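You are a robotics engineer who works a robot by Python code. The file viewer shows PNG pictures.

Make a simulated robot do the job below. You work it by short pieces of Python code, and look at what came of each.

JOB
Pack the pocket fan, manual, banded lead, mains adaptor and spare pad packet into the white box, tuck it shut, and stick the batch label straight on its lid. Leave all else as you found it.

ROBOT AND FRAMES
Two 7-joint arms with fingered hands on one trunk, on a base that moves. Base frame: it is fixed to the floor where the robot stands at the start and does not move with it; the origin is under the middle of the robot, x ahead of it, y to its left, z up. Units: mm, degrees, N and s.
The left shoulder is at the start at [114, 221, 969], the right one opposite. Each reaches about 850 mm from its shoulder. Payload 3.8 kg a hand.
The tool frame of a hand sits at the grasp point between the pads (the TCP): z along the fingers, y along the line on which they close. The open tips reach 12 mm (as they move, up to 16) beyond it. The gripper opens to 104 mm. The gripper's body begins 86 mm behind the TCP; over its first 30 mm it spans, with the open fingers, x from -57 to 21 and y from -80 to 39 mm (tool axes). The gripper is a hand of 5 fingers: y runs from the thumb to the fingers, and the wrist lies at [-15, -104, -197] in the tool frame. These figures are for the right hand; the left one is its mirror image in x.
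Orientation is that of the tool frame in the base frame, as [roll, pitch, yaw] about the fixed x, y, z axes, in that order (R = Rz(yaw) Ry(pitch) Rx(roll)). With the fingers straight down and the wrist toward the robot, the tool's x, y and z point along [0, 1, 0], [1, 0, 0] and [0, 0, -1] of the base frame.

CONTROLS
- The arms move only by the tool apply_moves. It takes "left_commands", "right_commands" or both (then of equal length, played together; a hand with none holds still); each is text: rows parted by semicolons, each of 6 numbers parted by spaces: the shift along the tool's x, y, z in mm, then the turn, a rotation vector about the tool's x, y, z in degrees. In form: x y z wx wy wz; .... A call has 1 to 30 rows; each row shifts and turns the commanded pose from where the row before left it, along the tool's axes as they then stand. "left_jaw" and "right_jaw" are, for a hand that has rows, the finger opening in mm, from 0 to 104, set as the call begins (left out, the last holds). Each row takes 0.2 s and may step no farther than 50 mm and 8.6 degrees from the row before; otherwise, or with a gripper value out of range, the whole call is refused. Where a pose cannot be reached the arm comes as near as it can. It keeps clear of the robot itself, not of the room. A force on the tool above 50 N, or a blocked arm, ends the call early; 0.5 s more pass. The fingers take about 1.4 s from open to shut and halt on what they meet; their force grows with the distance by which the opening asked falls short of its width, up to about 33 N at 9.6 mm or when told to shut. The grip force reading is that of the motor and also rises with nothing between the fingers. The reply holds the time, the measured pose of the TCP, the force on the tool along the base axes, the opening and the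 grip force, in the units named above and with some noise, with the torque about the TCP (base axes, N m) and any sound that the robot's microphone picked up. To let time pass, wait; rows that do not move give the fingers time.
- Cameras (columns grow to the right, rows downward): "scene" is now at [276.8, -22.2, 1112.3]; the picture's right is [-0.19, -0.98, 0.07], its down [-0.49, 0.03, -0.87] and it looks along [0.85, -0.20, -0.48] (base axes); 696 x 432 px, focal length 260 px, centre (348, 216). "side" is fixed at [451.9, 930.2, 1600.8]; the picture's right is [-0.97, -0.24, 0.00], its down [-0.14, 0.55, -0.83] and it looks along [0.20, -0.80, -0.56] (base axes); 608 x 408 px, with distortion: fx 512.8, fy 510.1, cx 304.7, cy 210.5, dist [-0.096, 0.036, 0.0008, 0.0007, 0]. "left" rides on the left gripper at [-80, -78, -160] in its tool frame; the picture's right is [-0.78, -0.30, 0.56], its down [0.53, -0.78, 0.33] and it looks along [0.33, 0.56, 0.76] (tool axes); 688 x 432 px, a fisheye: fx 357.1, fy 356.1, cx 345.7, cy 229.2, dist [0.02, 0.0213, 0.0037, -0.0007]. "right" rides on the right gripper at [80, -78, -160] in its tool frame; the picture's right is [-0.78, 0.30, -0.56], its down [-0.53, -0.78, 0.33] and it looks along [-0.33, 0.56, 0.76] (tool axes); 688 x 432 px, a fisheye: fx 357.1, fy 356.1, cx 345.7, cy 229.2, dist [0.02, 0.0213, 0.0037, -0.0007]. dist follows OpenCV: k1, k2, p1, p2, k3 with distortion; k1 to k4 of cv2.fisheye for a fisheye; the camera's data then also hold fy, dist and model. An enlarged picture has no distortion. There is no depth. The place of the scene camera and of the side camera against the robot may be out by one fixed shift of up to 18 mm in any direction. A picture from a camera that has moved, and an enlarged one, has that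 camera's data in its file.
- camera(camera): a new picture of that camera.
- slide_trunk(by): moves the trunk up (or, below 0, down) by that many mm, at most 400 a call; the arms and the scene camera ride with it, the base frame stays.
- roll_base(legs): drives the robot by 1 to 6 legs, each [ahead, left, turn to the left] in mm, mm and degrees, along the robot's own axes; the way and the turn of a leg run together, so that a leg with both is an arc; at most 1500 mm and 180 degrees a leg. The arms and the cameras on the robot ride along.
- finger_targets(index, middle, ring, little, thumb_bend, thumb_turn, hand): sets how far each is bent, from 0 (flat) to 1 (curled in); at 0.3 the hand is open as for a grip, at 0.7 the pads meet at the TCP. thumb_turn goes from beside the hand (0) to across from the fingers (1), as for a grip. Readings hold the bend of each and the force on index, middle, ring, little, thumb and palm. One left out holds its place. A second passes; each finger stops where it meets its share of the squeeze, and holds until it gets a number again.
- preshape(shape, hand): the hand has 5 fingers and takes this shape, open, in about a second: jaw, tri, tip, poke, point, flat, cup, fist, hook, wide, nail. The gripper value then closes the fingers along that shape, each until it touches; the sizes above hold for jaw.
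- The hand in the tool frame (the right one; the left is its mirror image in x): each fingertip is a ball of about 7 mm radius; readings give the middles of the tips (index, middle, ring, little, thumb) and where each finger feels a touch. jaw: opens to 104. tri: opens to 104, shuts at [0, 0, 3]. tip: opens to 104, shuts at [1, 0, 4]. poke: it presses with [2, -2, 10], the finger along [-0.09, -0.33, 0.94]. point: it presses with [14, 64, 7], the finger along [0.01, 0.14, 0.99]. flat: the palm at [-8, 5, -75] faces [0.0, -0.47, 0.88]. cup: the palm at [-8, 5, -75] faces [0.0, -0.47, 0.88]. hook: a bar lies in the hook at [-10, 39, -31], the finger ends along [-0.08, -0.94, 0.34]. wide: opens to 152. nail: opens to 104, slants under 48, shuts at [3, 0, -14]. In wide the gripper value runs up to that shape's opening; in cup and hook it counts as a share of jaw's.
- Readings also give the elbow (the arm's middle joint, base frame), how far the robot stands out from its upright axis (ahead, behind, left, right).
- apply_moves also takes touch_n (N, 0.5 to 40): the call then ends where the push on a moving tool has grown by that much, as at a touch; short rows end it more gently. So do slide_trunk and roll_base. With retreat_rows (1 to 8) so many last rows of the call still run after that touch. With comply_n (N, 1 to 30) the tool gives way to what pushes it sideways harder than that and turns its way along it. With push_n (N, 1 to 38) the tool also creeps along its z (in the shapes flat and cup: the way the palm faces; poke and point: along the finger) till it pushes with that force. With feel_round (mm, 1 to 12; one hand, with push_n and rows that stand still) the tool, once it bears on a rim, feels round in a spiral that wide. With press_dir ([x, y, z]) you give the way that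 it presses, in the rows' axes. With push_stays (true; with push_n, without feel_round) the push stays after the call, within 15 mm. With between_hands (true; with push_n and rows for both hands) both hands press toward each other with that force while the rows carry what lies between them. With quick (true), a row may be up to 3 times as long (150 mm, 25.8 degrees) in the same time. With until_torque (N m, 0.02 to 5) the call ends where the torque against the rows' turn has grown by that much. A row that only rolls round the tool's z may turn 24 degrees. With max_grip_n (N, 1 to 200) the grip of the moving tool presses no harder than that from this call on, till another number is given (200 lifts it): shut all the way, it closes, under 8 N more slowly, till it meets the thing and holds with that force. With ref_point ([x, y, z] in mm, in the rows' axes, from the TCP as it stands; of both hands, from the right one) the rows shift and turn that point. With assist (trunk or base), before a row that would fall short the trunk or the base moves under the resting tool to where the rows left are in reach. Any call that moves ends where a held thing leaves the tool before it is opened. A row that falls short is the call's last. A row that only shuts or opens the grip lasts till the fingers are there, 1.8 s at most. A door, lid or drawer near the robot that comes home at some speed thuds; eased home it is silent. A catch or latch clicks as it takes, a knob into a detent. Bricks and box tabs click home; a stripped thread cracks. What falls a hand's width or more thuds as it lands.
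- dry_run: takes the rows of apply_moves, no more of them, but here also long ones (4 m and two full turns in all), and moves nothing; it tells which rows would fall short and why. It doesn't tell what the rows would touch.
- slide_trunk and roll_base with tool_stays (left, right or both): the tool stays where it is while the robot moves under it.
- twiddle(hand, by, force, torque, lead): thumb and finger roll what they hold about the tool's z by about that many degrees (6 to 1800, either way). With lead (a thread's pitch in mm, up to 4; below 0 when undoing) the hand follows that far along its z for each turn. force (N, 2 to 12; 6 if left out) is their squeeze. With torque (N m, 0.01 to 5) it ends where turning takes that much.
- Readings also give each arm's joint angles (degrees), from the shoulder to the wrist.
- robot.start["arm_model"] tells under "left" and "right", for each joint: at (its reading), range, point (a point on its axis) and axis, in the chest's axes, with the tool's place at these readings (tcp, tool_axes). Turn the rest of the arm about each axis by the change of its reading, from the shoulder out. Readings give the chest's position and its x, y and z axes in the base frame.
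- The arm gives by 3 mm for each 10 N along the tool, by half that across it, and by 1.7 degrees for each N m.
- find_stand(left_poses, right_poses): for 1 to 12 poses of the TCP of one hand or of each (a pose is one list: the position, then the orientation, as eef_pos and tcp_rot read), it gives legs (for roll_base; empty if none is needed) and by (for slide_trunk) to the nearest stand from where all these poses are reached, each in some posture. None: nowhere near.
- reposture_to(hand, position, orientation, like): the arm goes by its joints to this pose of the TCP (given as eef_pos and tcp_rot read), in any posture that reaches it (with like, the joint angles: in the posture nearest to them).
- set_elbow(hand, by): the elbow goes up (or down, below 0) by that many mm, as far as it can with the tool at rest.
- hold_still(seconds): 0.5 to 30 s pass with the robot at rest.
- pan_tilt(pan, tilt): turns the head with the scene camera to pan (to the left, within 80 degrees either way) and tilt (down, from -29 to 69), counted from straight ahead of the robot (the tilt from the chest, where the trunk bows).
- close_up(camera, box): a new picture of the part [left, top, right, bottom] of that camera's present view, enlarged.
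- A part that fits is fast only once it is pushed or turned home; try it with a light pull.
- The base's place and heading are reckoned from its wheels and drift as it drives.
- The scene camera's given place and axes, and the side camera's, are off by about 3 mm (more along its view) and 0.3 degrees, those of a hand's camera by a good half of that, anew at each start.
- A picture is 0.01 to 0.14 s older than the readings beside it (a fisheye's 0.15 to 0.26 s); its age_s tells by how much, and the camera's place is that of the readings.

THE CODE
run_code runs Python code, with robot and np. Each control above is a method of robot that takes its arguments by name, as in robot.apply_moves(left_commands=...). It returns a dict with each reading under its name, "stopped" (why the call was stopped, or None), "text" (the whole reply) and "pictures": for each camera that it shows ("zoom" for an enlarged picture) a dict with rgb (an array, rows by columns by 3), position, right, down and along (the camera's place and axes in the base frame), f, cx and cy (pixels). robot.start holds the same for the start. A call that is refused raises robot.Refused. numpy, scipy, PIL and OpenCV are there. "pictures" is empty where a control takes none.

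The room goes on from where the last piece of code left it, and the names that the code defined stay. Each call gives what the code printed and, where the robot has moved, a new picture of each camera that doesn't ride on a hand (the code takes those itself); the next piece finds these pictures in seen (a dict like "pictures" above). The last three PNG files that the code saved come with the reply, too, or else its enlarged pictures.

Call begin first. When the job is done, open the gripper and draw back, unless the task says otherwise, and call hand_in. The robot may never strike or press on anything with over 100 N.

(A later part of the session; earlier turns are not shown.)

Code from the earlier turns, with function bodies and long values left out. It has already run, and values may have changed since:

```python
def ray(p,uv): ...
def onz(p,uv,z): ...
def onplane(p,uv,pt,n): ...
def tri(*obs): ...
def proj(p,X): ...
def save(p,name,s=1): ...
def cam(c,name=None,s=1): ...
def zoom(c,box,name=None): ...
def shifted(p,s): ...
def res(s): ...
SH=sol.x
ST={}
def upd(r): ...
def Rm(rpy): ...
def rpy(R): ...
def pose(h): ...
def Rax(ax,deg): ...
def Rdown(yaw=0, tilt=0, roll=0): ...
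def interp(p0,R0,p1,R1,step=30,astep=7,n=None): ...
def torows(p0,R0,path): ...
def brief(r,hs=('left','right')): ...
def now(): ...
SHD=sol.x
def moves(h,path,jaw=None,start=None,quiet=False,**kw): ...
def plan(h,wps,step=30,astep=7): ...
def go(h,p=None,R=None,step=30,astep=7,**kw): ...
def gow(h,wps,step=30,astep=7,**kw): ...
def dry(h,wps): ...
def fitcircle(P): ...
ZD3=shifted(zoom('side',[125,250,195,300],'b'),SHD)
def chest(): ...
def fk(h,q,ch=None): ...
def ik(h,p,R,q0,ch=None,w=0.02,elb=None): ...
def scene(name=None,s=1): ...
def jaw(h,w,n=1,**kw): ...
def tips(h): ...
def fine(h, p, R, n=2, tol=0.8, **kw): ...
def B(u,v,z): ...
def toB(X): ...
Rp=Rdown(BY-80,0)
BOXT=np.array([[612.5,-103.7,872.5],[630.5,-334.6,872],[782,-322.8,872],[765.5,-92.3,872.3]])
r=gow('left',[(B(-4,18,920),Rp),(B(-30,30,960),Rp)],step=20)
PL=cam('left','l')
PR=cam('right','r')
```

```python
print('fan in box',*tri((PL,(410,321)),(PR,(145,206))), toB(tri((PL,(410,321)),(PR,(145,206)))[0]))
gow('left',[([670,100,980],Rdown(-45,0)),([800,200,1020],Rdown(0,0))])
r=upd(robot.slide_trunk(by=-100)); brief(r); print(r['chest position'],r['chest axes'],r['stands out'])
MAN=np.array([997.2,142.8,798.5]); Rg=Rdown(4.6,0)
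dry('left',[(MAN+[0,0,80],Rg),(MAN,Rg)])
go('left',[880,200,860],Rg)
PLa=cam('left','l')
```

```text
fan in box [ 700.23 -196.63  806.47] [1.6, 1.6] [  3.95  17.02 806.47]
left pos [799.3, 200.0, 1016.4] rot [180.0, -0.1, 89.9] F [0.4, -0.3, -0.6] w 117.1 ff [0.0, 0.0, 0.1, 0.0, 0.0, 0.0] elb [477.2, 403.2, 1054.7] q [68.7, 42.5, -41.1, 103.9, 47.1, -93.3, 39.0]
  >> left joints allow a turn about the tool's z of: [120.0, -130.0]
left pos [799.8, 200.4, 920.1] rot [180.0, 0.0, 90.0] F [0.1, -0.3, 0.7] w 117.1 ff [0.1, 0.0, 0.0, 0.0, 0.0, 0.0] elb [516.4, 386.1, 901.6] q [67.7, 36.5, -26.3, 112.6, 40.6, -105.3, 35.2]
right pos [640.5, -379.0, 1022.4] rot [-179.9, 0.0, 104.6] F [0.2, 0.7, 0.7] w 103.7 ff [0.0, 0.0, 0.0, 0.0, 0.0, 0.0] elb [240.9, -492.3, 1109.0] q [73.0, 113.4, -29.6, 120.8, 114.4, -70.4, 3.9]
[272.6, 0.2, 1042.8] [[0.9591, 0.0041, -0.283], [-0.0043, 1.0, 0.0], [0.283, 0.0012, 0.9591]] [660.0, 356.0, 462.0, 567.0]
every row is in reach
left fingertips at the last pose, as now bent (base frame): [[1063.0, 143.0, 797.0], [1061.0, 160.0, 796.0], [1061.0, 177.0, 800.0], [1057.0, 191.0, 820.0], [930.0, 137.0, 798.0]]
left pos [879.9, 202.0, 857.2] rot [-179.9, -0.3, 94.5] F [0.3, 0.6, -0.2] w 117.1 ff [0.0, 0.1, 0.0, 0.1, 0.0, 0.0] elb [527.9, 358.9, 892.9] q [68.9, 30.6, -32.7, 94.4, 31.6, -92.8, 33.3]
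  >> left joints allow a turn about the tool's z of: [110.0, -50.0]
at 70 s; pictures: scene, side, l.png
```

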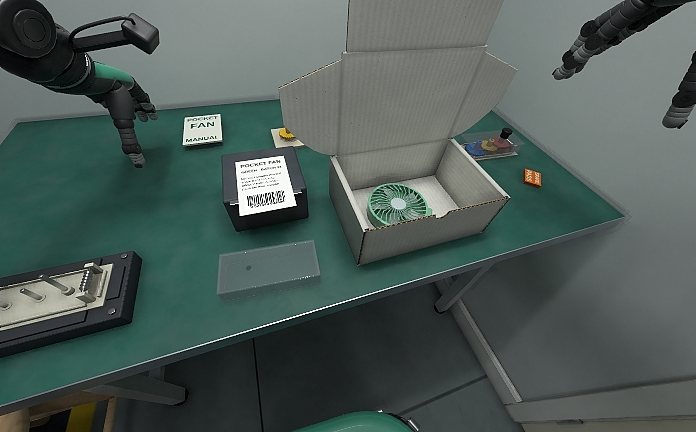

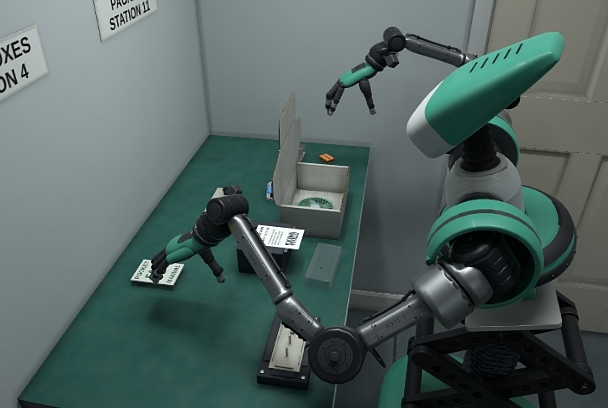

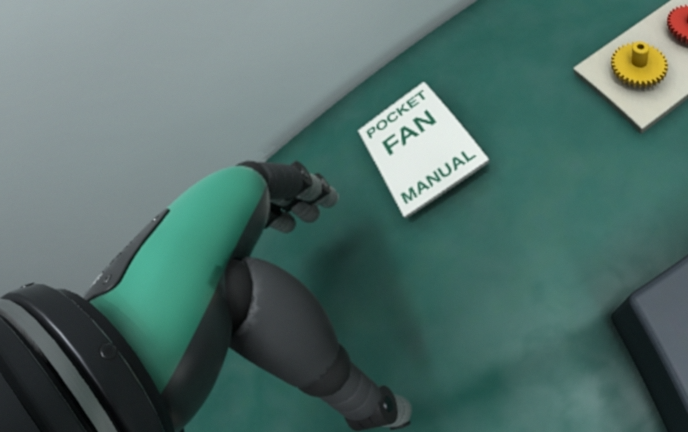

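```python
r=upd(robot.set_elbow(hand='left',by=90)); brief(r,'left')
PLa=cam('left'); Za=zoom('left',[350,70,500,225],'a')
go('left',[997,143,880],Rg)
PLb=cam('left','l'); uv=proj(PLb,MAN)[0]; Zb=zoom('left',[uv[0]-95,uv[1]-95,uv[0]+95,uv[1]+95],'b')
```

```text
left pos [880.2, 201.4, 856.9] rot [-179.9, -0.3, 94.5] F [-0.4, -1.1, -0.2] w 117.1 ff [0.0, 0.1, 0.0, 0.0, 0.0, 0.0] elb [528.1, 410.9, 981.6] q [90.0, 45.4, -64.5, 94.3, 51.5, -79.5, 48.2]
left pos [996.6, 143.4, 882.1] rot [-179.9, 0.1, 94.6] F [-0.7, -0.3, 0.2] w 117.1 ff [0.0, 0.0, 0.0, 0.0, 0.0, 0.1] elb [598.0, 282.1, 1013.0] q [101.1, 16.8, -66.1, 49.3, 50.8, -72.2, 34.5]
  >> left joints allow a turn about the tool's z of: [40.0, -40.0]
at 73 s; pictures: scene, side, a.png, l.png, b.png
```

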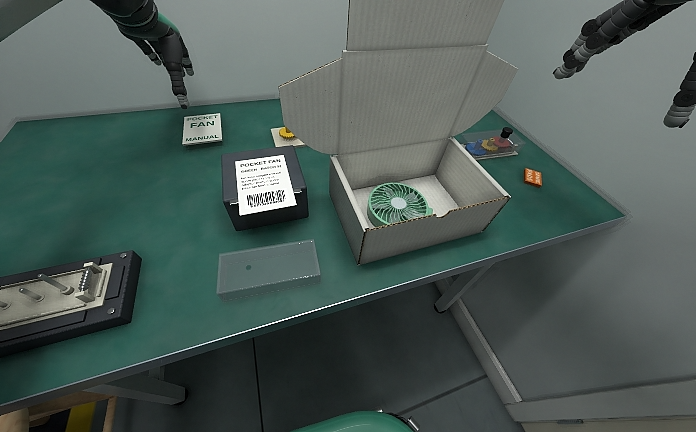

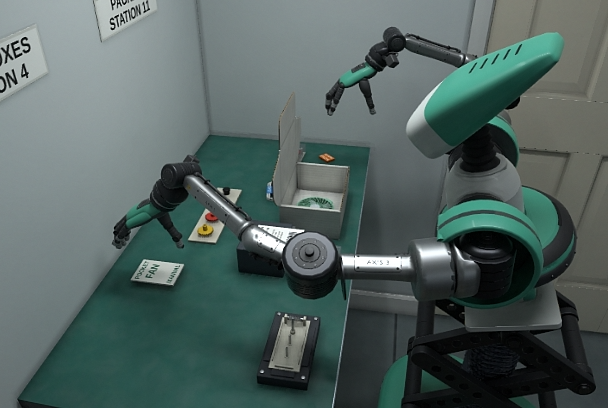

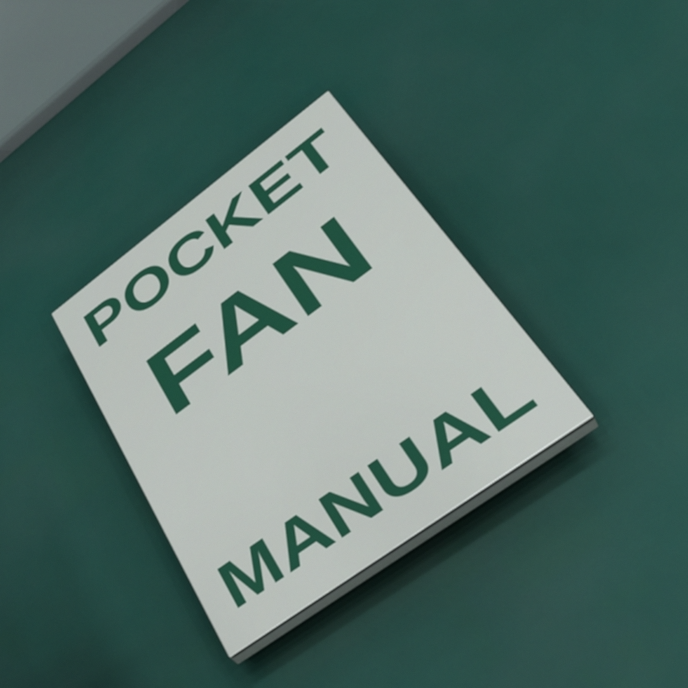

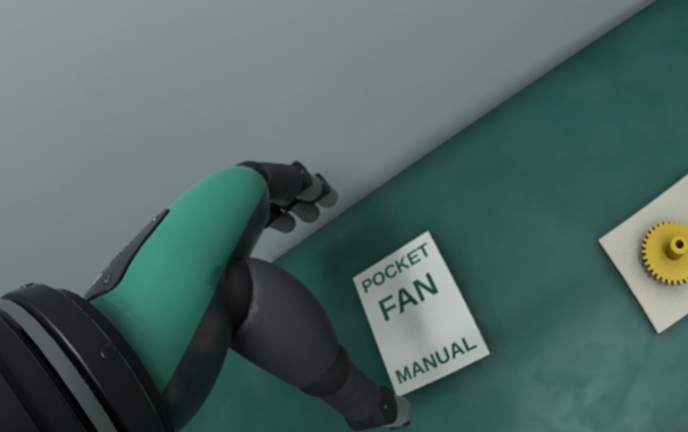

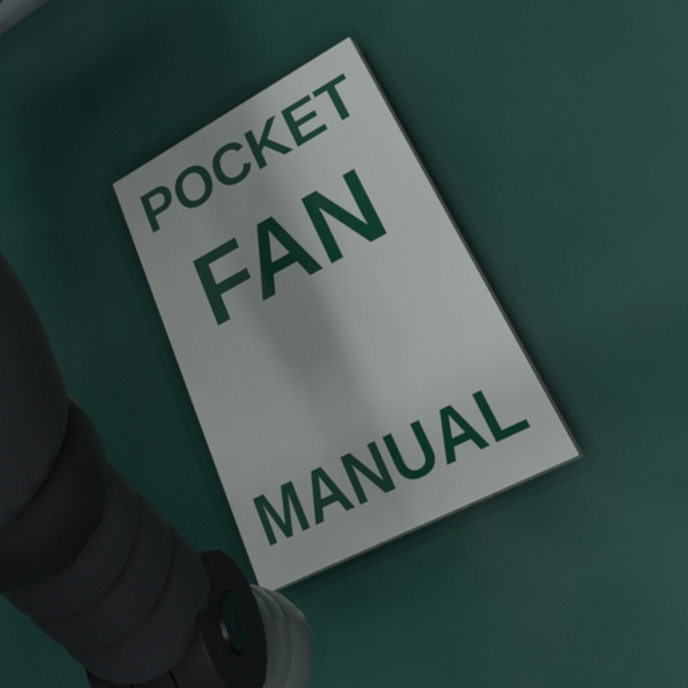

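```python
for a,b,c in [((329,91),(350,37),(173,77)),((595,416),(580,454),(504,114)),((52,314),(113,184),(63,243))]:
    print(tri((Za,a),(Zb,b)),tri((Za,a),(Zb,b),(shifted(ZD3,0),c)))
for z in (797,798.5,800):
    P=np.array([onz(Za,uv,z) for uv in [(329,91),(595,416),(230,657),(52,314)]]); print(z,P.mean(0),[round(np.linalg.norm(P[i]-P[i-1]),1) for i in range(4)])
    P=np.array([onz(Zb,uv,z) for uv in [(350,37),(580,454),(264,596),(113,184)]]); print(z,P.mean(0),[round(np.linalg.norm(P[i]-P[i-1]),1) for i in range(4)])
X=onz(Za,(595,416),798.5); print(proj(Za,[X-[0,0,t] for t in (3,4,5,6)]))
```

```text
(array([1054.33,  109.85,  797.13]), [0.5, 0.5]) (array([1051.61,  109.28,  800.61]), [1.0, 1.1, 0.5])
(array([950.55, 101.27, 795.61]), [0.7, 0.7]) (array([948.98, 100.68, 799.71]), [1.2, 1.5, 0.9])
(array([1048.82,  184.77,  796.47]), [0.3, 0.3]) (array([1045.88,  183.  ,  800.24]), [1.1, 1.1, 0.5])
797 [998.69 142.58 797.  ] [np.float64(75.2), np.float64(105.1), np.float64(75.2), np.float64(105.0)]
797 [999.55 143.16 797.  ] [np.float64(74.7), np.float64(104.3), np.float64(74.5), np.float64(105.0)]
798.5 [997.4  142.39 798.5 ] [np.float64(74.7), np.float64(104.4), np.float64(74.7), np.float64(104.3)]
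798.5 [999.11 142.64 798.5 ] [np.float64(74.2), np.float64(103.7), np.float64(74.0), np.float64(104.3)]
800 [996.11 142.21 800.  ] [np.float64(74.1), np.float64(103.7), np.float64(74.2), np.float64(103.6)]
800 [998.67 142.12 800.  ] [np.float64(73.8), np.float64(103.1), np.float64(73.6), np.float64(103.7)]
[[599.2  424.53]
 [600.53 427.33]
 [601.86 430.12]
 [603.17 432.88]]
at 73 s; pictures: none, as the robot has not moved
```

```python
MAN=np.array([999.0,142.8,797.3])
r=jaw('left',10,2); r=jaw('left',10,4); print(r['left_fingertips'])
go('left',MAN+[0,-3,25],Rg,step=15)
r=go('left',MAN+[0,-3,5],Rg,step=1,touch_n=2)
r=now(); print(r['left_mean force'],r['left_finger forces'],tips('left'))
go('left',MAN+[0,0,50],Rg,step=15)
```

```text
[[-6.1, 12.2, 3.9], [10.8, 11.4, 4.4], [28.2, 12.9, 0.1], [42.5, 14.7, -12.0], [0.0, -12.7, 3.4]]
left pos [998.2, 138.8, 823.0] rot [-180.0, 0.1, 94.6] F [0.3, -0.1, -0.1] w 9.6 ff [0.0, 0.1, 0.0, 0.1, 0.0, 0.1] elb [593.7, 281.7, 990.6] q [95.8, 16.6, -68.6, 49.2, 48.9, -66.4, 37.1]
  >> left joints allow a turn about the tool's z of: [40.0, -40.0]
left pos [999.5, 138.2, 808.2] rot [-179.9, 0.1, 94.6] F [-0.2, 0.1, 0.9] w 9.6 ff [0.0, 0.0, 0.0, 0.0, 1.2, 0.1] elb [593.6, 273.9, 984.3] q [94.7, 16.0, -68.6, 47.9, 48.3, -64.9, 37.0]
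STOPPED: stopped in row 17 (left hand): the force on the tool changed by as much as was asked; the commanded pose now lies on the row's line, as far along as the tool got
  >> left joints allow a turn about the tool's z of: [40.0, -40.0]
  >> stopped in row 17 (left hand): the force on the tool changed by as much as was asked; the commanded pose now lies on the row's line, as far along as the tool got
[0.17, 0.28, 1.44] [0.0, 0.1, 0.0, 0.1, 1.3, 0.0] [[1012.24  133.09  804.29]
 [1010.09  149.87  803.76]
 [1010.2   167.34  808.03]
 [1010.86  181.76  820.1 ]
 [ 986.94  137.18  804.82]]
left pos [999.5, 143.5, 848.0] rot [-180.0, 0.1, 94.6] F [0.4, -0.2, -0.1] w 9.6 ff [0.1, 0.0, 0.0, 0.0, 0.1, 0.0] elb [594.9, 283.0, 1000.6] q [97.5, 16.9, -66.8, 49.4, 49.2, -68.8, 35.7]
  >> left joints allow a turn about the tool's z of: [40.0, -40.0]
at 83 s; pictures: scene, side
```

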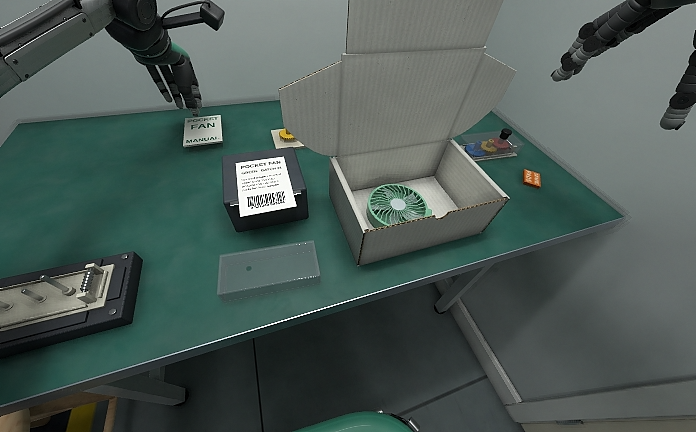

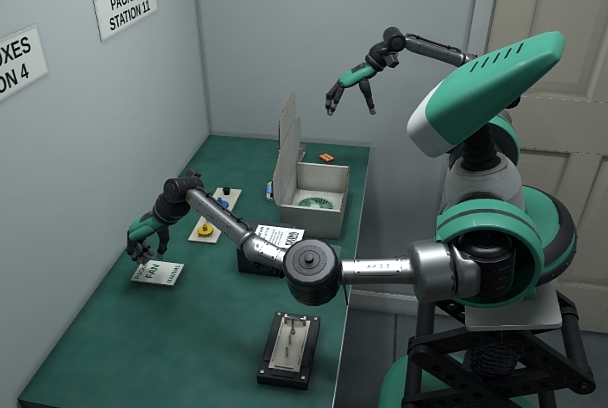

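```python
r=jaw('left',120,8); print(r['left_fingertips'])
pg=np.array([999.0,141.0,796.5])
go('left',pg+[0,0,25],Rg,step=10); now(); fine('left',pg+[0,0,25],Rg)
r=go('left',pg,Rg,step=4,touch_n=3); now(); fine('left',pg,Rg,tol=0.6)
PL=cam('left','l0')
r=jaw('left',90,8,max_grip_n=8); brief(r,'left'); print(tips('left'),r['left_finger_force'])
PL=cam('left','l')
```

```text
[[-6.6, 66.2, -0.2], [10.7, 67.2, -1.4], [27.2, 66.9, -3.7], [42.2, 65.1, -25.0], [0.4, -67.2, -3.1]]
left pos [999.1, 142.2, 820.4] rot [179.9, -0.4, 94.6] F [0.3, 0.4, -0.4] w 115.6 ff [0.1, 0.1, 0.0, 0.1, 0.0, 0.0] elb [594.1, 280.0, 987.2] q [95.1, 16.8, -67.4, 49.5, 47.6, -66.7, 36.6]
  >> left joints allow a turn about the tool's z of: [40.0, -40.0]
left at [997.7, 140.4, 822.2] [-180.0, 0.2, 94.6] F [0.2, 0.4, 0.3]
left pos [998.1, 139.5, 797.6] rot [-179.9, -0.4, 94.5] F [0.1, -0.6, -0.3] w 115.6 ff [0.1, 0.0, 0.0, 0.0, 0.0, 0.0] elb [588.8, 277.6, 979.8] q [93.1, 16.2, -67.6, 48.3, 46.4, -64.4, 37.0]
  >> left joints allow a turn about the tool's z of: [40.0, -40.0]
left at [998.0, 141.2, 796.4] [179.7, 0.2, 94.6] F [0.2, 0.2, -0.4]
left pos [999.5, 141.7, 797.9] rot [179.8, 0.2, 94.7] F [0.5, -0.9, 3.1] w 102.4 ff [5.9, 1.3, 1.4, 0.0, 9.3, 0.0] elb [592.0, 283.4, 978.1] q [92.8, 16.9, -67.2, 49.4, 46.5, -64.4, 37.4]
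  >> left joints allow a turn about the tool's z of: [40.0, -40.0]
[[1056.08  140.82  794.12]
 [1054.02  156.01  794.86]
 [1052.11  174.22  797.99]
 [1046.62  189.08  813.83]
 [ 939.49  136.96  796.59]] 8.3
at 99 s; pictures: scene, side, l0.png, l.png
```

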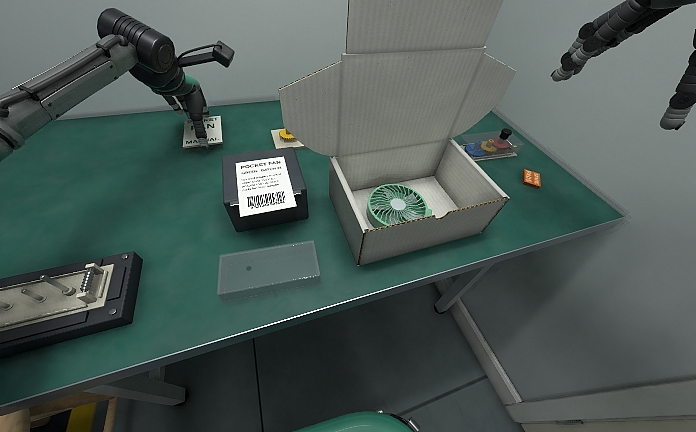

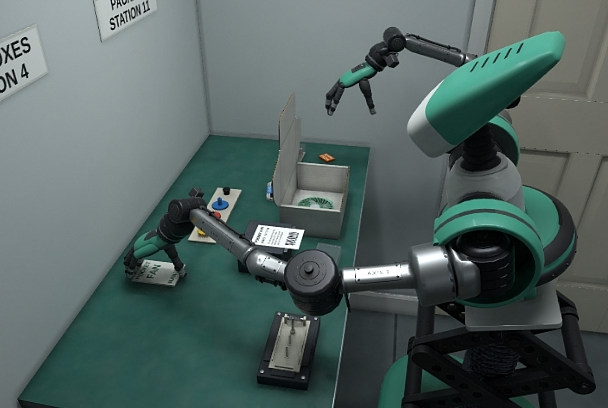

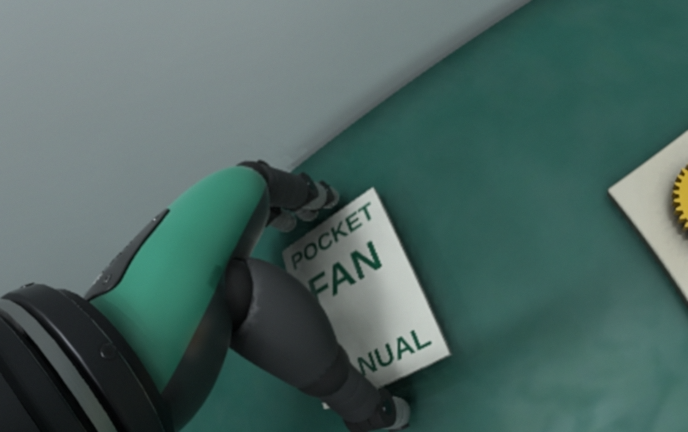

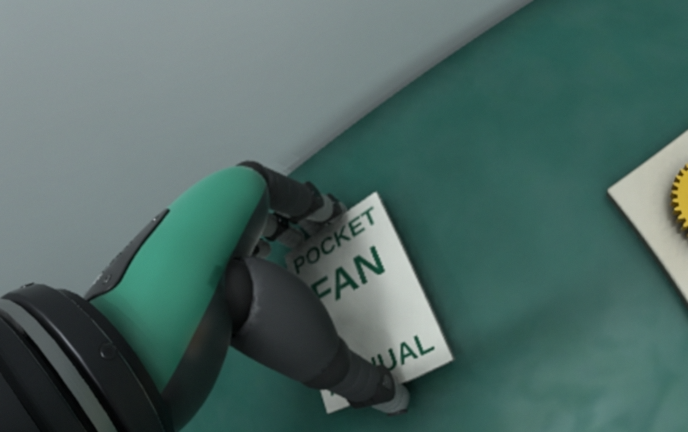

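```python
p,R=pose('left')
r=go('left',p+[0,0,15],R,step=3); r=now(); print(r['left_mean force'],r['left_finger forces'],r['left_fingertips'])
PL=cam('left','l'); zoom('side',[110,220,210,305],'a'); zoom('scene',[160,90,250,160],'b');
```

```text
left pos [997.8, 139.3, 811.9] rot [179.7, 0.2, 94.6] F [-0.1, -0.1, 0.3] w 100.3 ff [0.7, 0.0, 0.1, 0.1, 0.3, 0.0] elb [591.0, 282.7, 980.6] q [93.8, 16.9, -66.6, 49.9, 46.7, -65.8, 37.1]
  >> left joints allow a turn about the tool's z of: [40.0, -40.0]
[0.04, 0.02, 0.29] [0.0, 0.0, 0.0, 0.0, 0.0, 0.0] [[-5.5, 50.0, 5.1], [11.8, 51.3, 4.5], [27.5, 52.5, 0.9], [42.6, 51.6, -15.8], [0.1, -48.6, 3.8]]
at 101 s; pictures: scene, side, l.png, a.png, b.png
```

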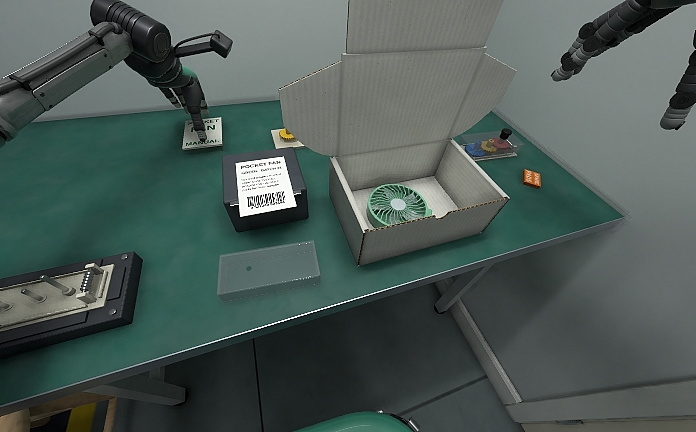

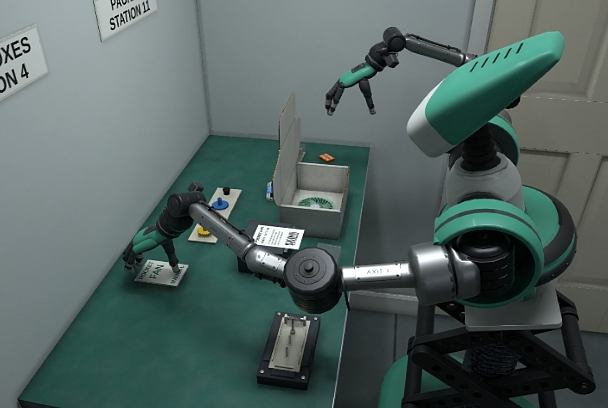

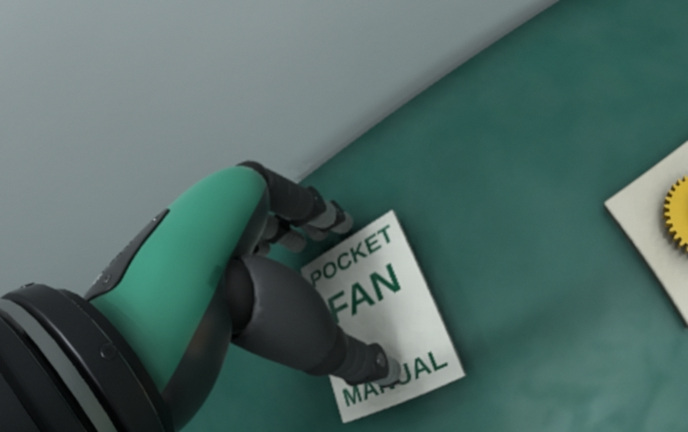

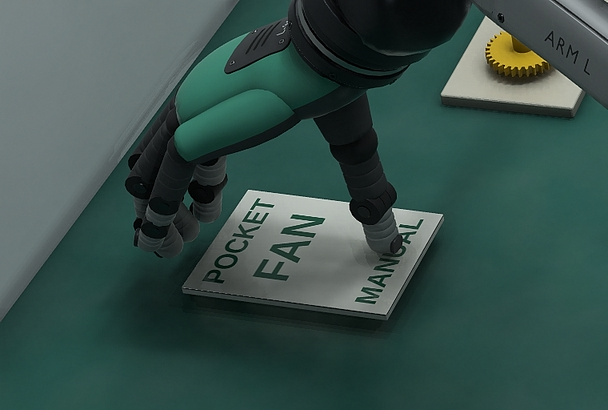

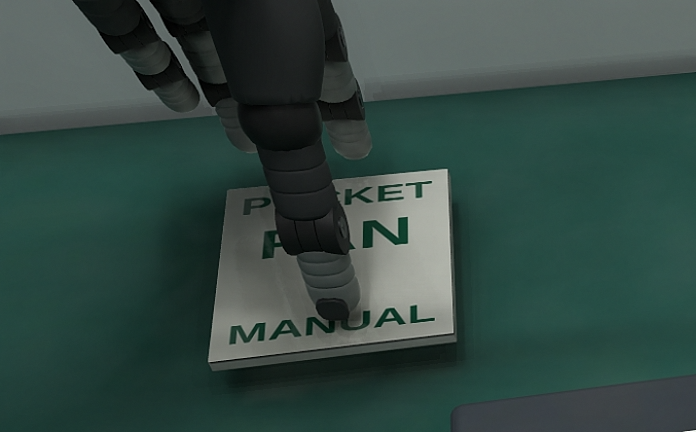

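```python
go('left',[997,143,850],Rg,step=10)
go('left',[880,200,860],Rg)
PLa=cam('left'); Za=zoom('left',[350,80,510,240],'a')
zoom('side',[125,245,200,305],'b'); zoom('scene',[175,105,235,160],'c');
```

```text
left pos [999.0, 141.3, 812.6] rot [179.8, 0.2, 94.7] F [-0.3, -0.9, -0.1] w 89.3 ff [0.0, 0.0, 0.0, 0.0, 0.0, 0.0] elb [590.9, 281.5, 982.3] q [93.7, 16.8, -66.5, 49.8, 46.6, -65.8, 37.0]
STOPPED: stopped in row 1 (left hand): the held thing left the tool; the commanded pose is now the measured one
  >> left joints allow a turn about the tool's z of: [40.0, -40.0]
  >> stopped in row 1 (left hand): the held thing left the tool; the commanded pose is now the measured one
left pos [880.0, 199.3, 861.3] rot [179.9, 0.1, 94.7] F [0.4, -0.1, -0.6] w 89.3 ff [0.0, 0.0, 0.1, 0.0, 0.0, 0.0] elb [528.3, 411.0, 980.0] q [88.2, 44.6, -62.2, 94.3, 50.2, -80.4, 48.0]
  >> left joints allow a turn about the tool's z of: [110.0, -110.0]
at 103 s; pictures: scene, side, a.png, b.png, c.png
```

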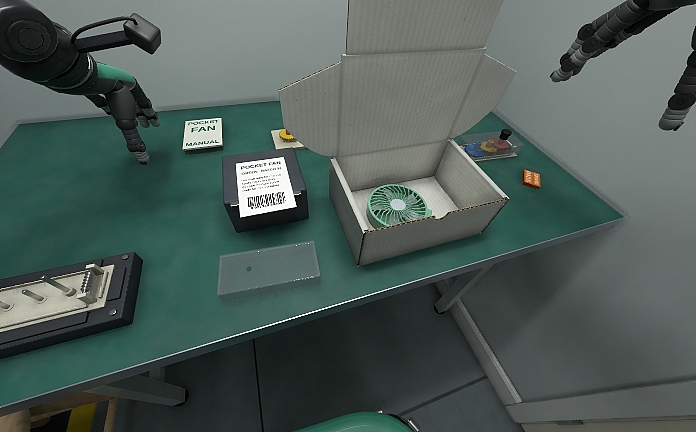

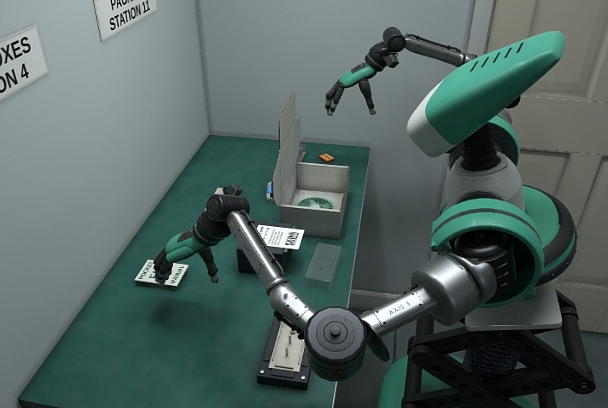

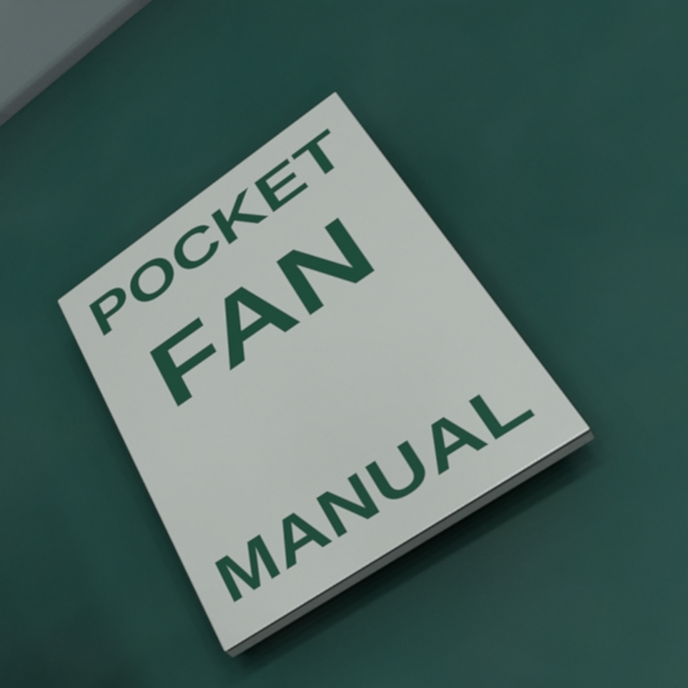

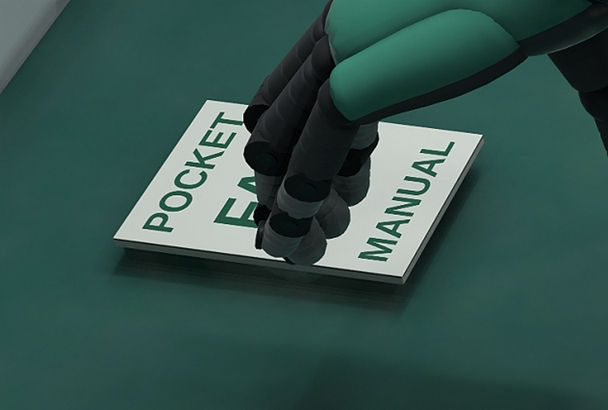

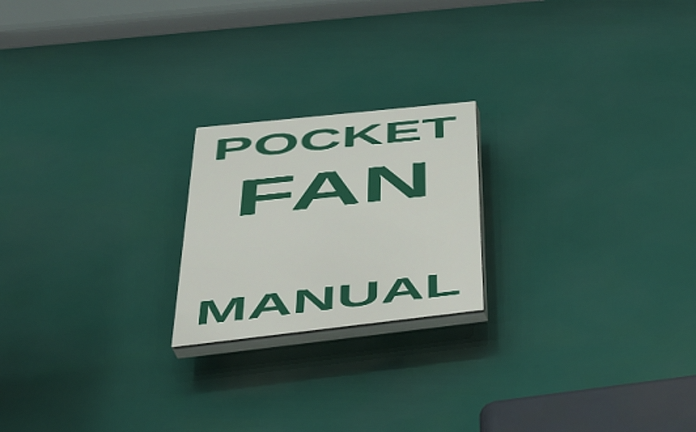

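```python
class Halt(Exception): pass
def moves(h,path,jaw=None,start=None,quiet=False,ok=False,**kw):
    p0,R0=start if start is not None else pose(h)
    rows=torows(p0,R0,path)
    for i in range(0,len(rows),30):
        a={h+'_commands':';'.join(rows[i:i+30])}
        if jaw is not None: a[h+'_jaw']=jaw
        r=upd(robot.apply_moves(**a,**kw))
        if r['stopped']: break
    if not quiet or r['stopped']: brief(r,h)
    if r['stopped'] and not ok: raise Halt(r['stopped'])
    return r
def brief(r,hs=('left','right')):
    if isinstance(hs,str): hs=(hs,)
    for h in hs:
        print(h,'pos',r[h+'_eef_pos'],'rot',r[h+'_tcp_rot'],'F',r[h+'_contact_force'],'w',r[h+'_gripper_width'],'ff',r[h+'_finger forces'],'elb',r[h+'_elbow'],'q',r[h+'_joint angles'])
    known=('time_s','left_','right_','trunk travel','robot x','stands out','chest ','head pan','left joints allow','right joints allow')
    for l in r['text'].split('\n'):
        if l.strip() and not l.startswith(known): print('  >>',l)
def side(name=None,s=1):
    p=shifted(cam('side'),SHD)
    if name: save(p,name,s)
    return p
def zat(c,X,half,name=None):
    # enlarged picture centred on a point of the room
    s={'scene':SH,'side':SHD}.get(c,np.zeros(3))
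    p=shifted(cam(c),s); uv=proj(p,X)[0]; H,W=p['rgb'].shape[:2]
    hx=half*(W/H if c in('scene','side') else 1)
    box=[max(0,uv[0]-hx),max(0,uv[1]-half),min(W,uv[0]+hx),min(H,uv[1]+half)]
    z=shifted(zoom(c,box),s)
    if name: save(z,name)
    return z
D=side(); print([onplane(D,uv,[0,130,0],[0,1,0]) for uv in [(405,370),(412,335),(466,329)]])
P=np.array([onz(Za,uv,797) for uv in [(336,92),(590,432),(225,650),(58,301)]]); print(P,P.mean(0))
go('left',[800,250,1000],Rdown(40,0))
jaw('left',75,4); print(ST['left_fingertips']); Z75=zat('scene',pose('left')[0]+[0,0,30],50,'a'); Y75=zat('side',pose('left')[0]+[0,0,30],50,'b')
```

```text
[array([405.62, 130.  , 611.16]), array([404.31, 130.  , 731.85]), array([296.28, 130.  , 777.63])]
[[1040.    107.61  797.  ]
 [ 936.23  101.23  797.  ]
 [ 932.41  175.21  797.  ]
 [1035.53  181.82  797.  ]] [986.04 141.47 797.  ]
left pos [799.5, 248.4, 997.7] rot [-179.9, -0.2, 129.9] F [-0.3, -0.3, 0.7] w 89.3 ff [0.0, 0.1, 0.0, 0.0, 0.0, 0.0] elb [524.0, 421.1, 1050.4] q [107.0, 47.9, -63.5, 103.0, 56.0, -114.5, 78.4]
[[-6.2, 44.7, 4.2], [10.6, 44.4, 3.8], [27.5, 44.3, 1.5], [43.6, 46.6, -13.8], [0.0, -45.5, 3.0]]
at 106 s; pictures: scene, side, a.png, b.png
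```

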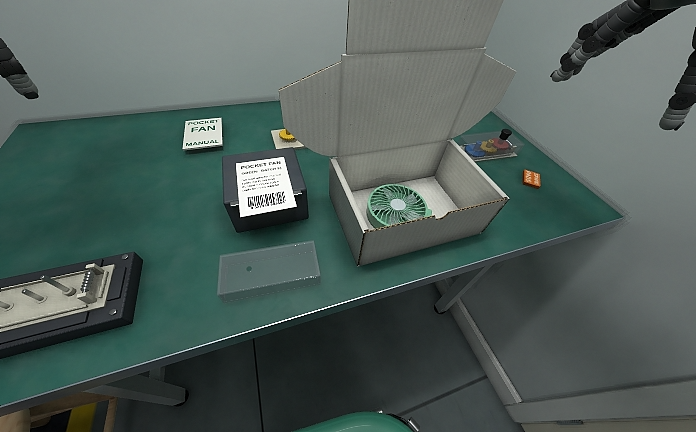

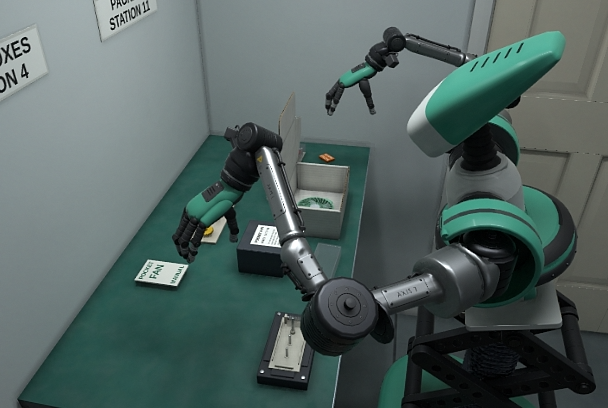

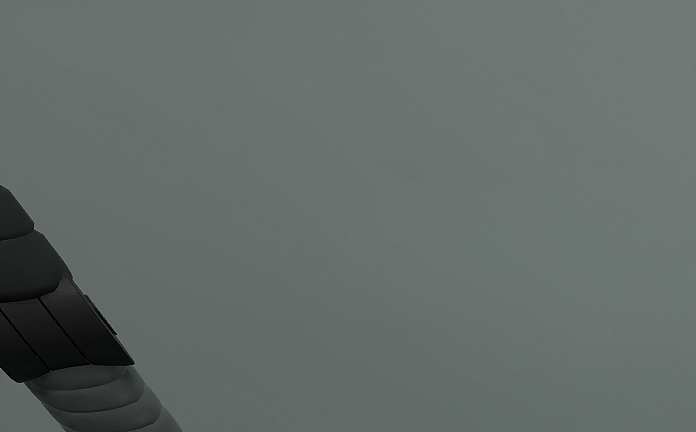

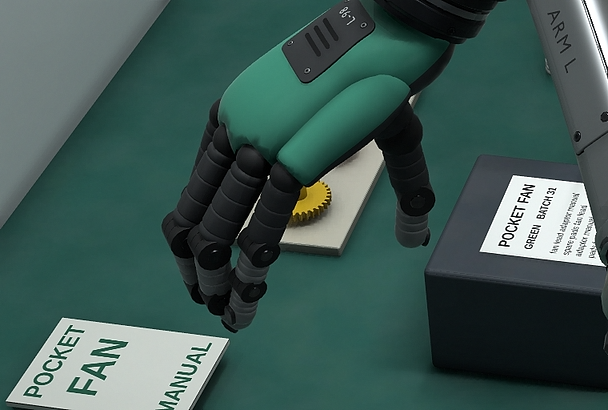

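```python
go('left',[820,230,960],Rdown(-55,0))
upd(robot.pan_tilt(pan=10,tilt=30))
Z75=zat('scene',pose('left')[0]+[0,0,40],60,'a')
jaw('left',103,4); print(ST['left_fingertips']); Z105=zat('scene',pose('left')[0]+[0,0,40],60,'b')
print(Z75['position'])
```

```text
left pos [821.9, 231.9, 959.6] rot [179.8, -0.2, 35.0] F [-0.1, 0.1, 0.3] w 73.9 ff [0.1, 0.0, 0.0, 0.0, 0.0, 0.0] elb [498.6, 445.0, 1019.5] q [96.7, 54.4, -56.1, 87.2, 97.7, -81.5, -23.6]
[[-6.3, 58.4, 3.9], [11.8, 58.7, 4.0], [28.4, 59.4, -0.2], [41.9, 57.3, -18.9], [0.7, -58.9, 2.2]]
[ 445.45   28.13 1145.92]
at 112 s; pictures: scene, side, a.png, b.png
```

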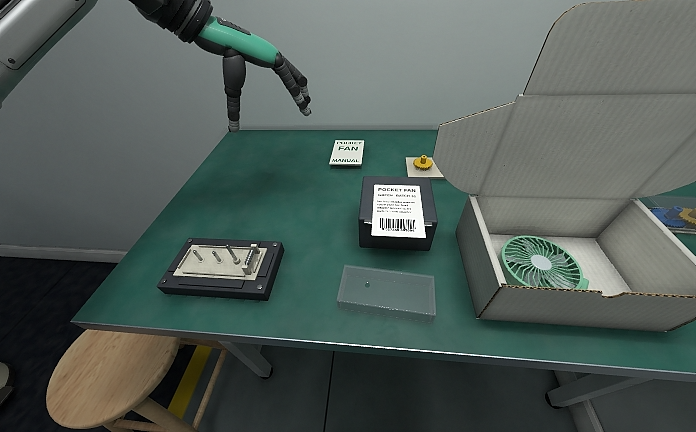

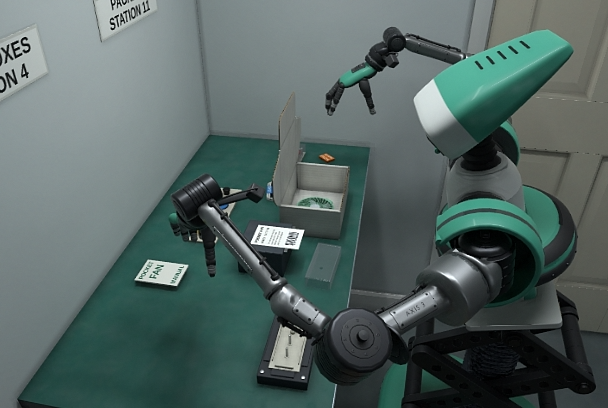

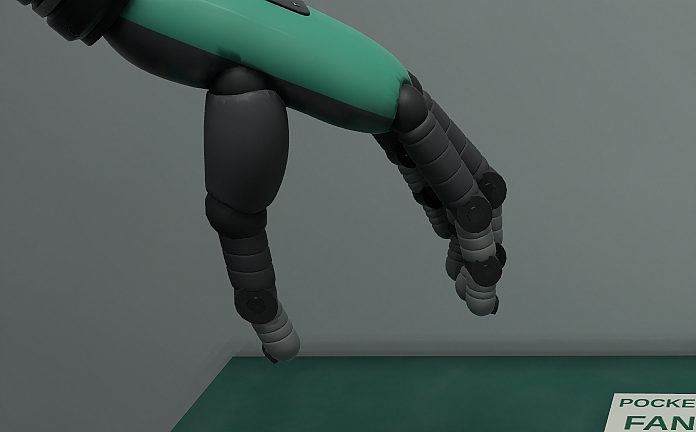

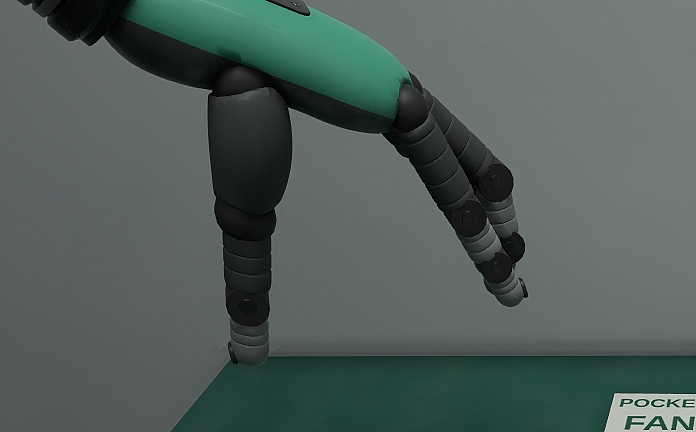

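```python
p,R=pose('left')
def intool(Z,uv,x): return R.T@(onplane(Z,uv,p+R[:,0]*x,R[:,0])-p)
for nm,Z,L in [('75',Z75,[((255,303),-9),((281,343),0),((485,270),-14),((481,300),-6),((474,213),-14)]),('103',Z105,[((246,306),-9),((249,346),0),((496,269),-14),((509,292),-6),((468,218),-14)])]:
    print(nm,[intool(Z,uv,x) for uv,x in L])
Rg=Rdown(3.4-90,0)
print(robot.find_stand(left_poses=[[986,141.5,794]+list(rpy(Rg)),[986,141.5,900]+list(rpy(Rg))])['text'])
c,C=chest()
for dx in (60,80,100):
    q,e,P=ik('left',np.array([986,141.5,794]),Rg,ST['left_joint angles'],ch=(c+[dx,0,0],C)); print(dx,q,e,P[3])
```

```text
75 [array([ -9.  , -47.73, -18.82]), array([ -0.  , -43.32,   4.07]), array([-14.  ,  49.35, -11.94]), array([-6.  , 46.84,  4.37]), array([-14.  ,  49.18, -36.31])]
103 [array([ -9.  , -51.57, -18.48]), array([ -0.  , -56.43,   1.97]), array([-14.  ,  54.29, -11.24]), array([-6.  , 60.5 ,  3.91]), array([-14.  ,  46.16, -34.88])]
legs: [[225.0, 0.0, 0.0]]
by: 0.0
60 [ 99.36   7.33 -59.28  11.52  96.3  -84.87 -86.17] 3.1271010638893824 [ 661.22  234.36 1012.76]
80 [ 93.14  19.   -60.74  36.1   98.17 -83.59 -74.73] 0.050809329480778896 [668.75 292.95 982.42]
100 [ 89.87  25.61 -61.08  49.5   98.97 -82.02 -68.7 ] 0.026527306533207753 [675.65 325.11 969.2 ]
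at 112 s; pictures: scene, side
```

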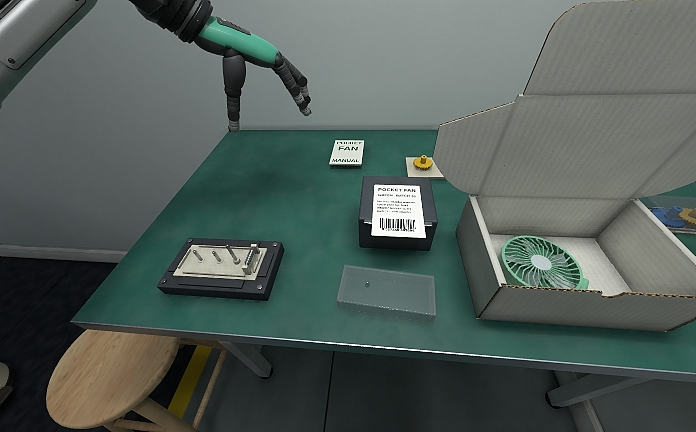

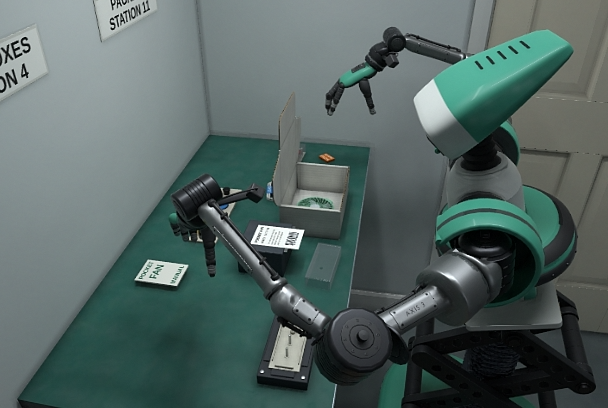

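```python
go('right',[530,-400,1040],Rdown(15,0))
r=upd(robot.roll_base(legs=[[100,0,0]])); brief(r); print(r['robot x, y, heading'])
dry('left',[([986,141.5,880],Rg),([986,141.5,793],Rg)])
go('left',[975,150,880],Rg,jaw=92)
PL=cam('left','l'); Za=zat('left',[986,141.5,797],100,'a')
```

```text
right pos [529.1, -400.0, 1038.4] rot [-179.8, 0.0, 104.8] F [0.5, -0.3, -0.4] w 103.7 ff [0.1, 0.0, 0.0, 0.0, 0.0, 0.0] elb [133.5, -446.7, 1096.2] q [93.4, 133.7, -42.2, 128.8, 128.6, -76.0, -8.5]
left pos [924.4, 230.3, 958.8] rot [179.9, -0.2, 35.0] F [0.6, 0.1, 0.8] w 103.8 ff [0.1, 0.0, 0.0, 0.1, 0.0, 0.0] elb [602.8, 444.3, 1021.3] q [96.7, 54.4, -56.1, 87.4, 97.7, -81.5, -23.2]
right pos [631.0, -400.1, 1039.4] rot [-179.7, 0.0, 104.7] F [-0.9, -0.2, 0.4] w 103.7 ff [0.1, 0.1, 0.0, 0.1, 0.1, 0.0] elb [235.6, -440.9, 1096.0] q [93.4, 133.7, -42.1, 128.7, 128.7, -76.2, -8.5]
[318.7, -1.5, 0.3]
every row is in reach
left fingertips at the last pose, as now bent (base frame): [[983.0, 83.0, 790.0], [1000.0, 84.0, 789.0], [1017.0, 85.0, 792.0], [1031.0, 88.0, 812.0], [982.0, 201.0, 791.0]]
left pos [973.1, 150.7, 881.8] rot [179.9, -0.1, 3.1] F [-0.3, -0.2, 0.0] w 91.7 ff [0.0, 0.1, 0.0, 0.0, 0.0, 0.1] elb [673.0, 347.2, 1001.4] q [95.8, 29.9, -58.9, 57.2, 100.9, -88.7, -61.1]
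at 117 s; pictures: scene, side, l.png, a.png
```

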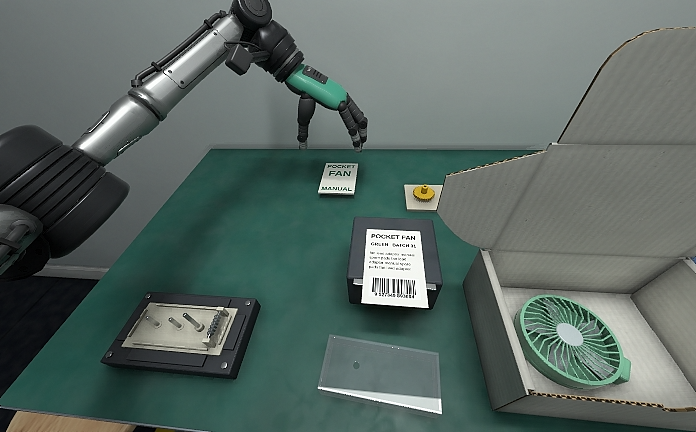

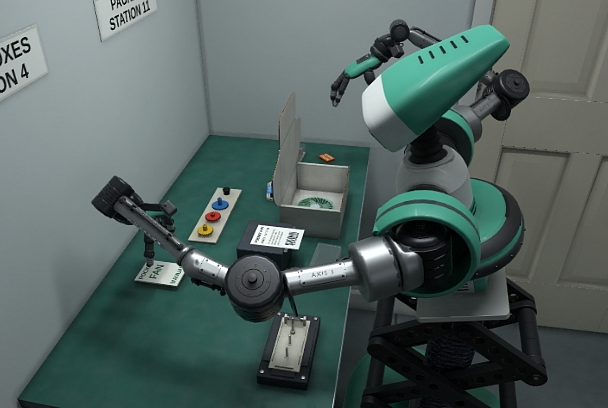

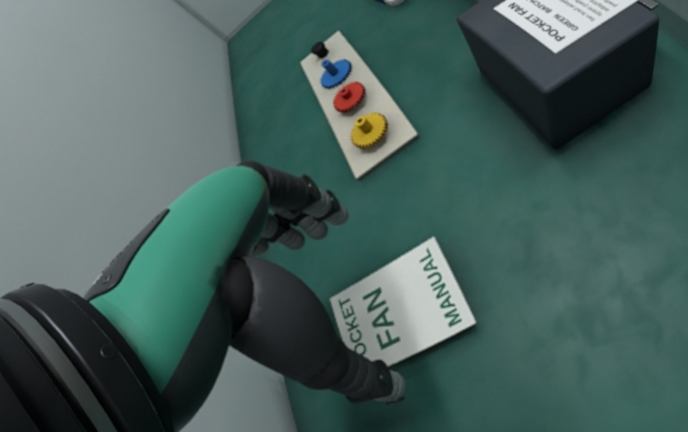

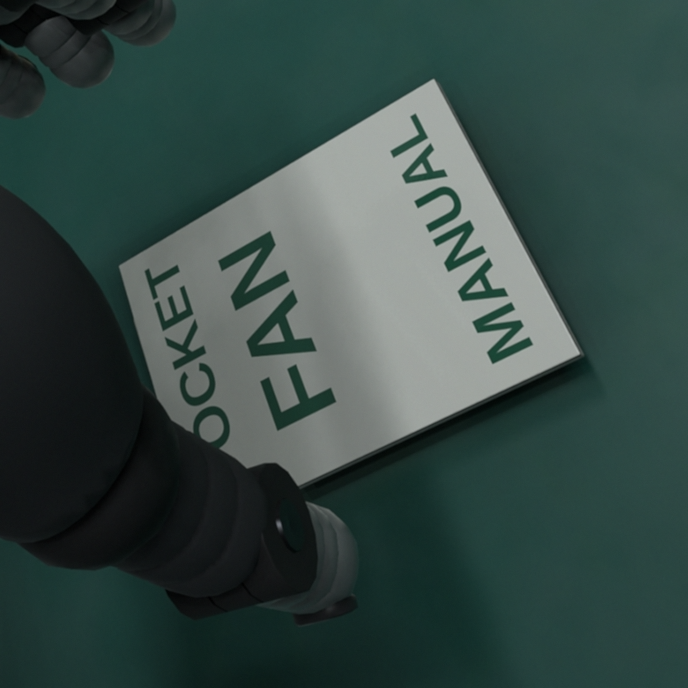

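```python
P=np.array([onz(Za,uv,797) for uv in [(119,266),(434,79),(581,353)]]); print(P)
mc=(P[0]+P[2])/2; d=P[0]-P[1]; my=np.degrees(np.arctan2(d[1],d[0])); print(mc,my)
Rg=Rdown(my-90,0); pg=mc-Rg[:,0]*3; pg[2]=795.3
go('left',pg+[0,0,25],Rg,step=15); now(); fine('left',pg+[0,0,25],Rg)
r=go('left',pg,Rg,step=4,touch_n=3,ok=True); now(); fine('left',pg,Rg,tol=0.6)
r=jaw('left',60,8,max_grip_n=8); brief(r,'left'); print(tips('left'),r['left_finger_force'])
PL=cam('left','l'); zat('scene',mc,30,'a');
```

```text
[[1039.8   104.54  797.  ]
 [ 935.74  100.59  797.  ]
 [ 932.48  174.45  797.  ]]
[986.14 139.49 797.  ] 2.171829855988402
left pos [984.8, 139.9, 820.5] rot [-179.5, 0.0, 2.3] F [-0.4, -0.1, 0.7] w 91.7 ff [0.0, 0.0, 0.1, 0.0, 0.1, 0.0] elb [677.6, 329.8, 975.1] q [92.5, 26.9, -62.2, 52.2, 100.5, -83.8, -66.6]
left at [983.7, 139.1, 819.8] [179.8, -0.1, 2.3] F [0.7, -0.7, -0.5]
left pos [982.9, 138.3, 794.2] rot [179.8, -0.1, 2.3] F [0.5, -0.1, -0.4] w 91.7 ff [0.0, 0.0, 0.1, 0.1, 0.1, 0.0] elb [675.4, 332.2, 967.0] q [89.5, 27.1, -61.8, 52.7, 99.9, -81.7, -67.9]
left at [983.1, 139.1, 797.9] [179.8, 0.4, 2.2] F [-0.8, -0.4, -0.3]
left pos [983.0, 139.1, 798.0] rot [179.8, 0.4, 2.2] F [0.7, -0.7, 0.8] w 74.3 ff [3.8, 1.4, 1.2, 0.0, 6.3, 0.0] elb [678.3, 329.6, 970.0] q [90.2, 26.3, -61.7, 51.0, 100.0, -82.6, -68.3]
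[[ 978.73   95.69  793.69]
 [ 996.11   96.66  794.27]
 [1011.     97.94  797.96]
 [1027.91  100.34  810.14]
 [ 981.12  181.95  793.85]] 8.0
at 125 s; pictures: scene, side, l.png, a.png
```

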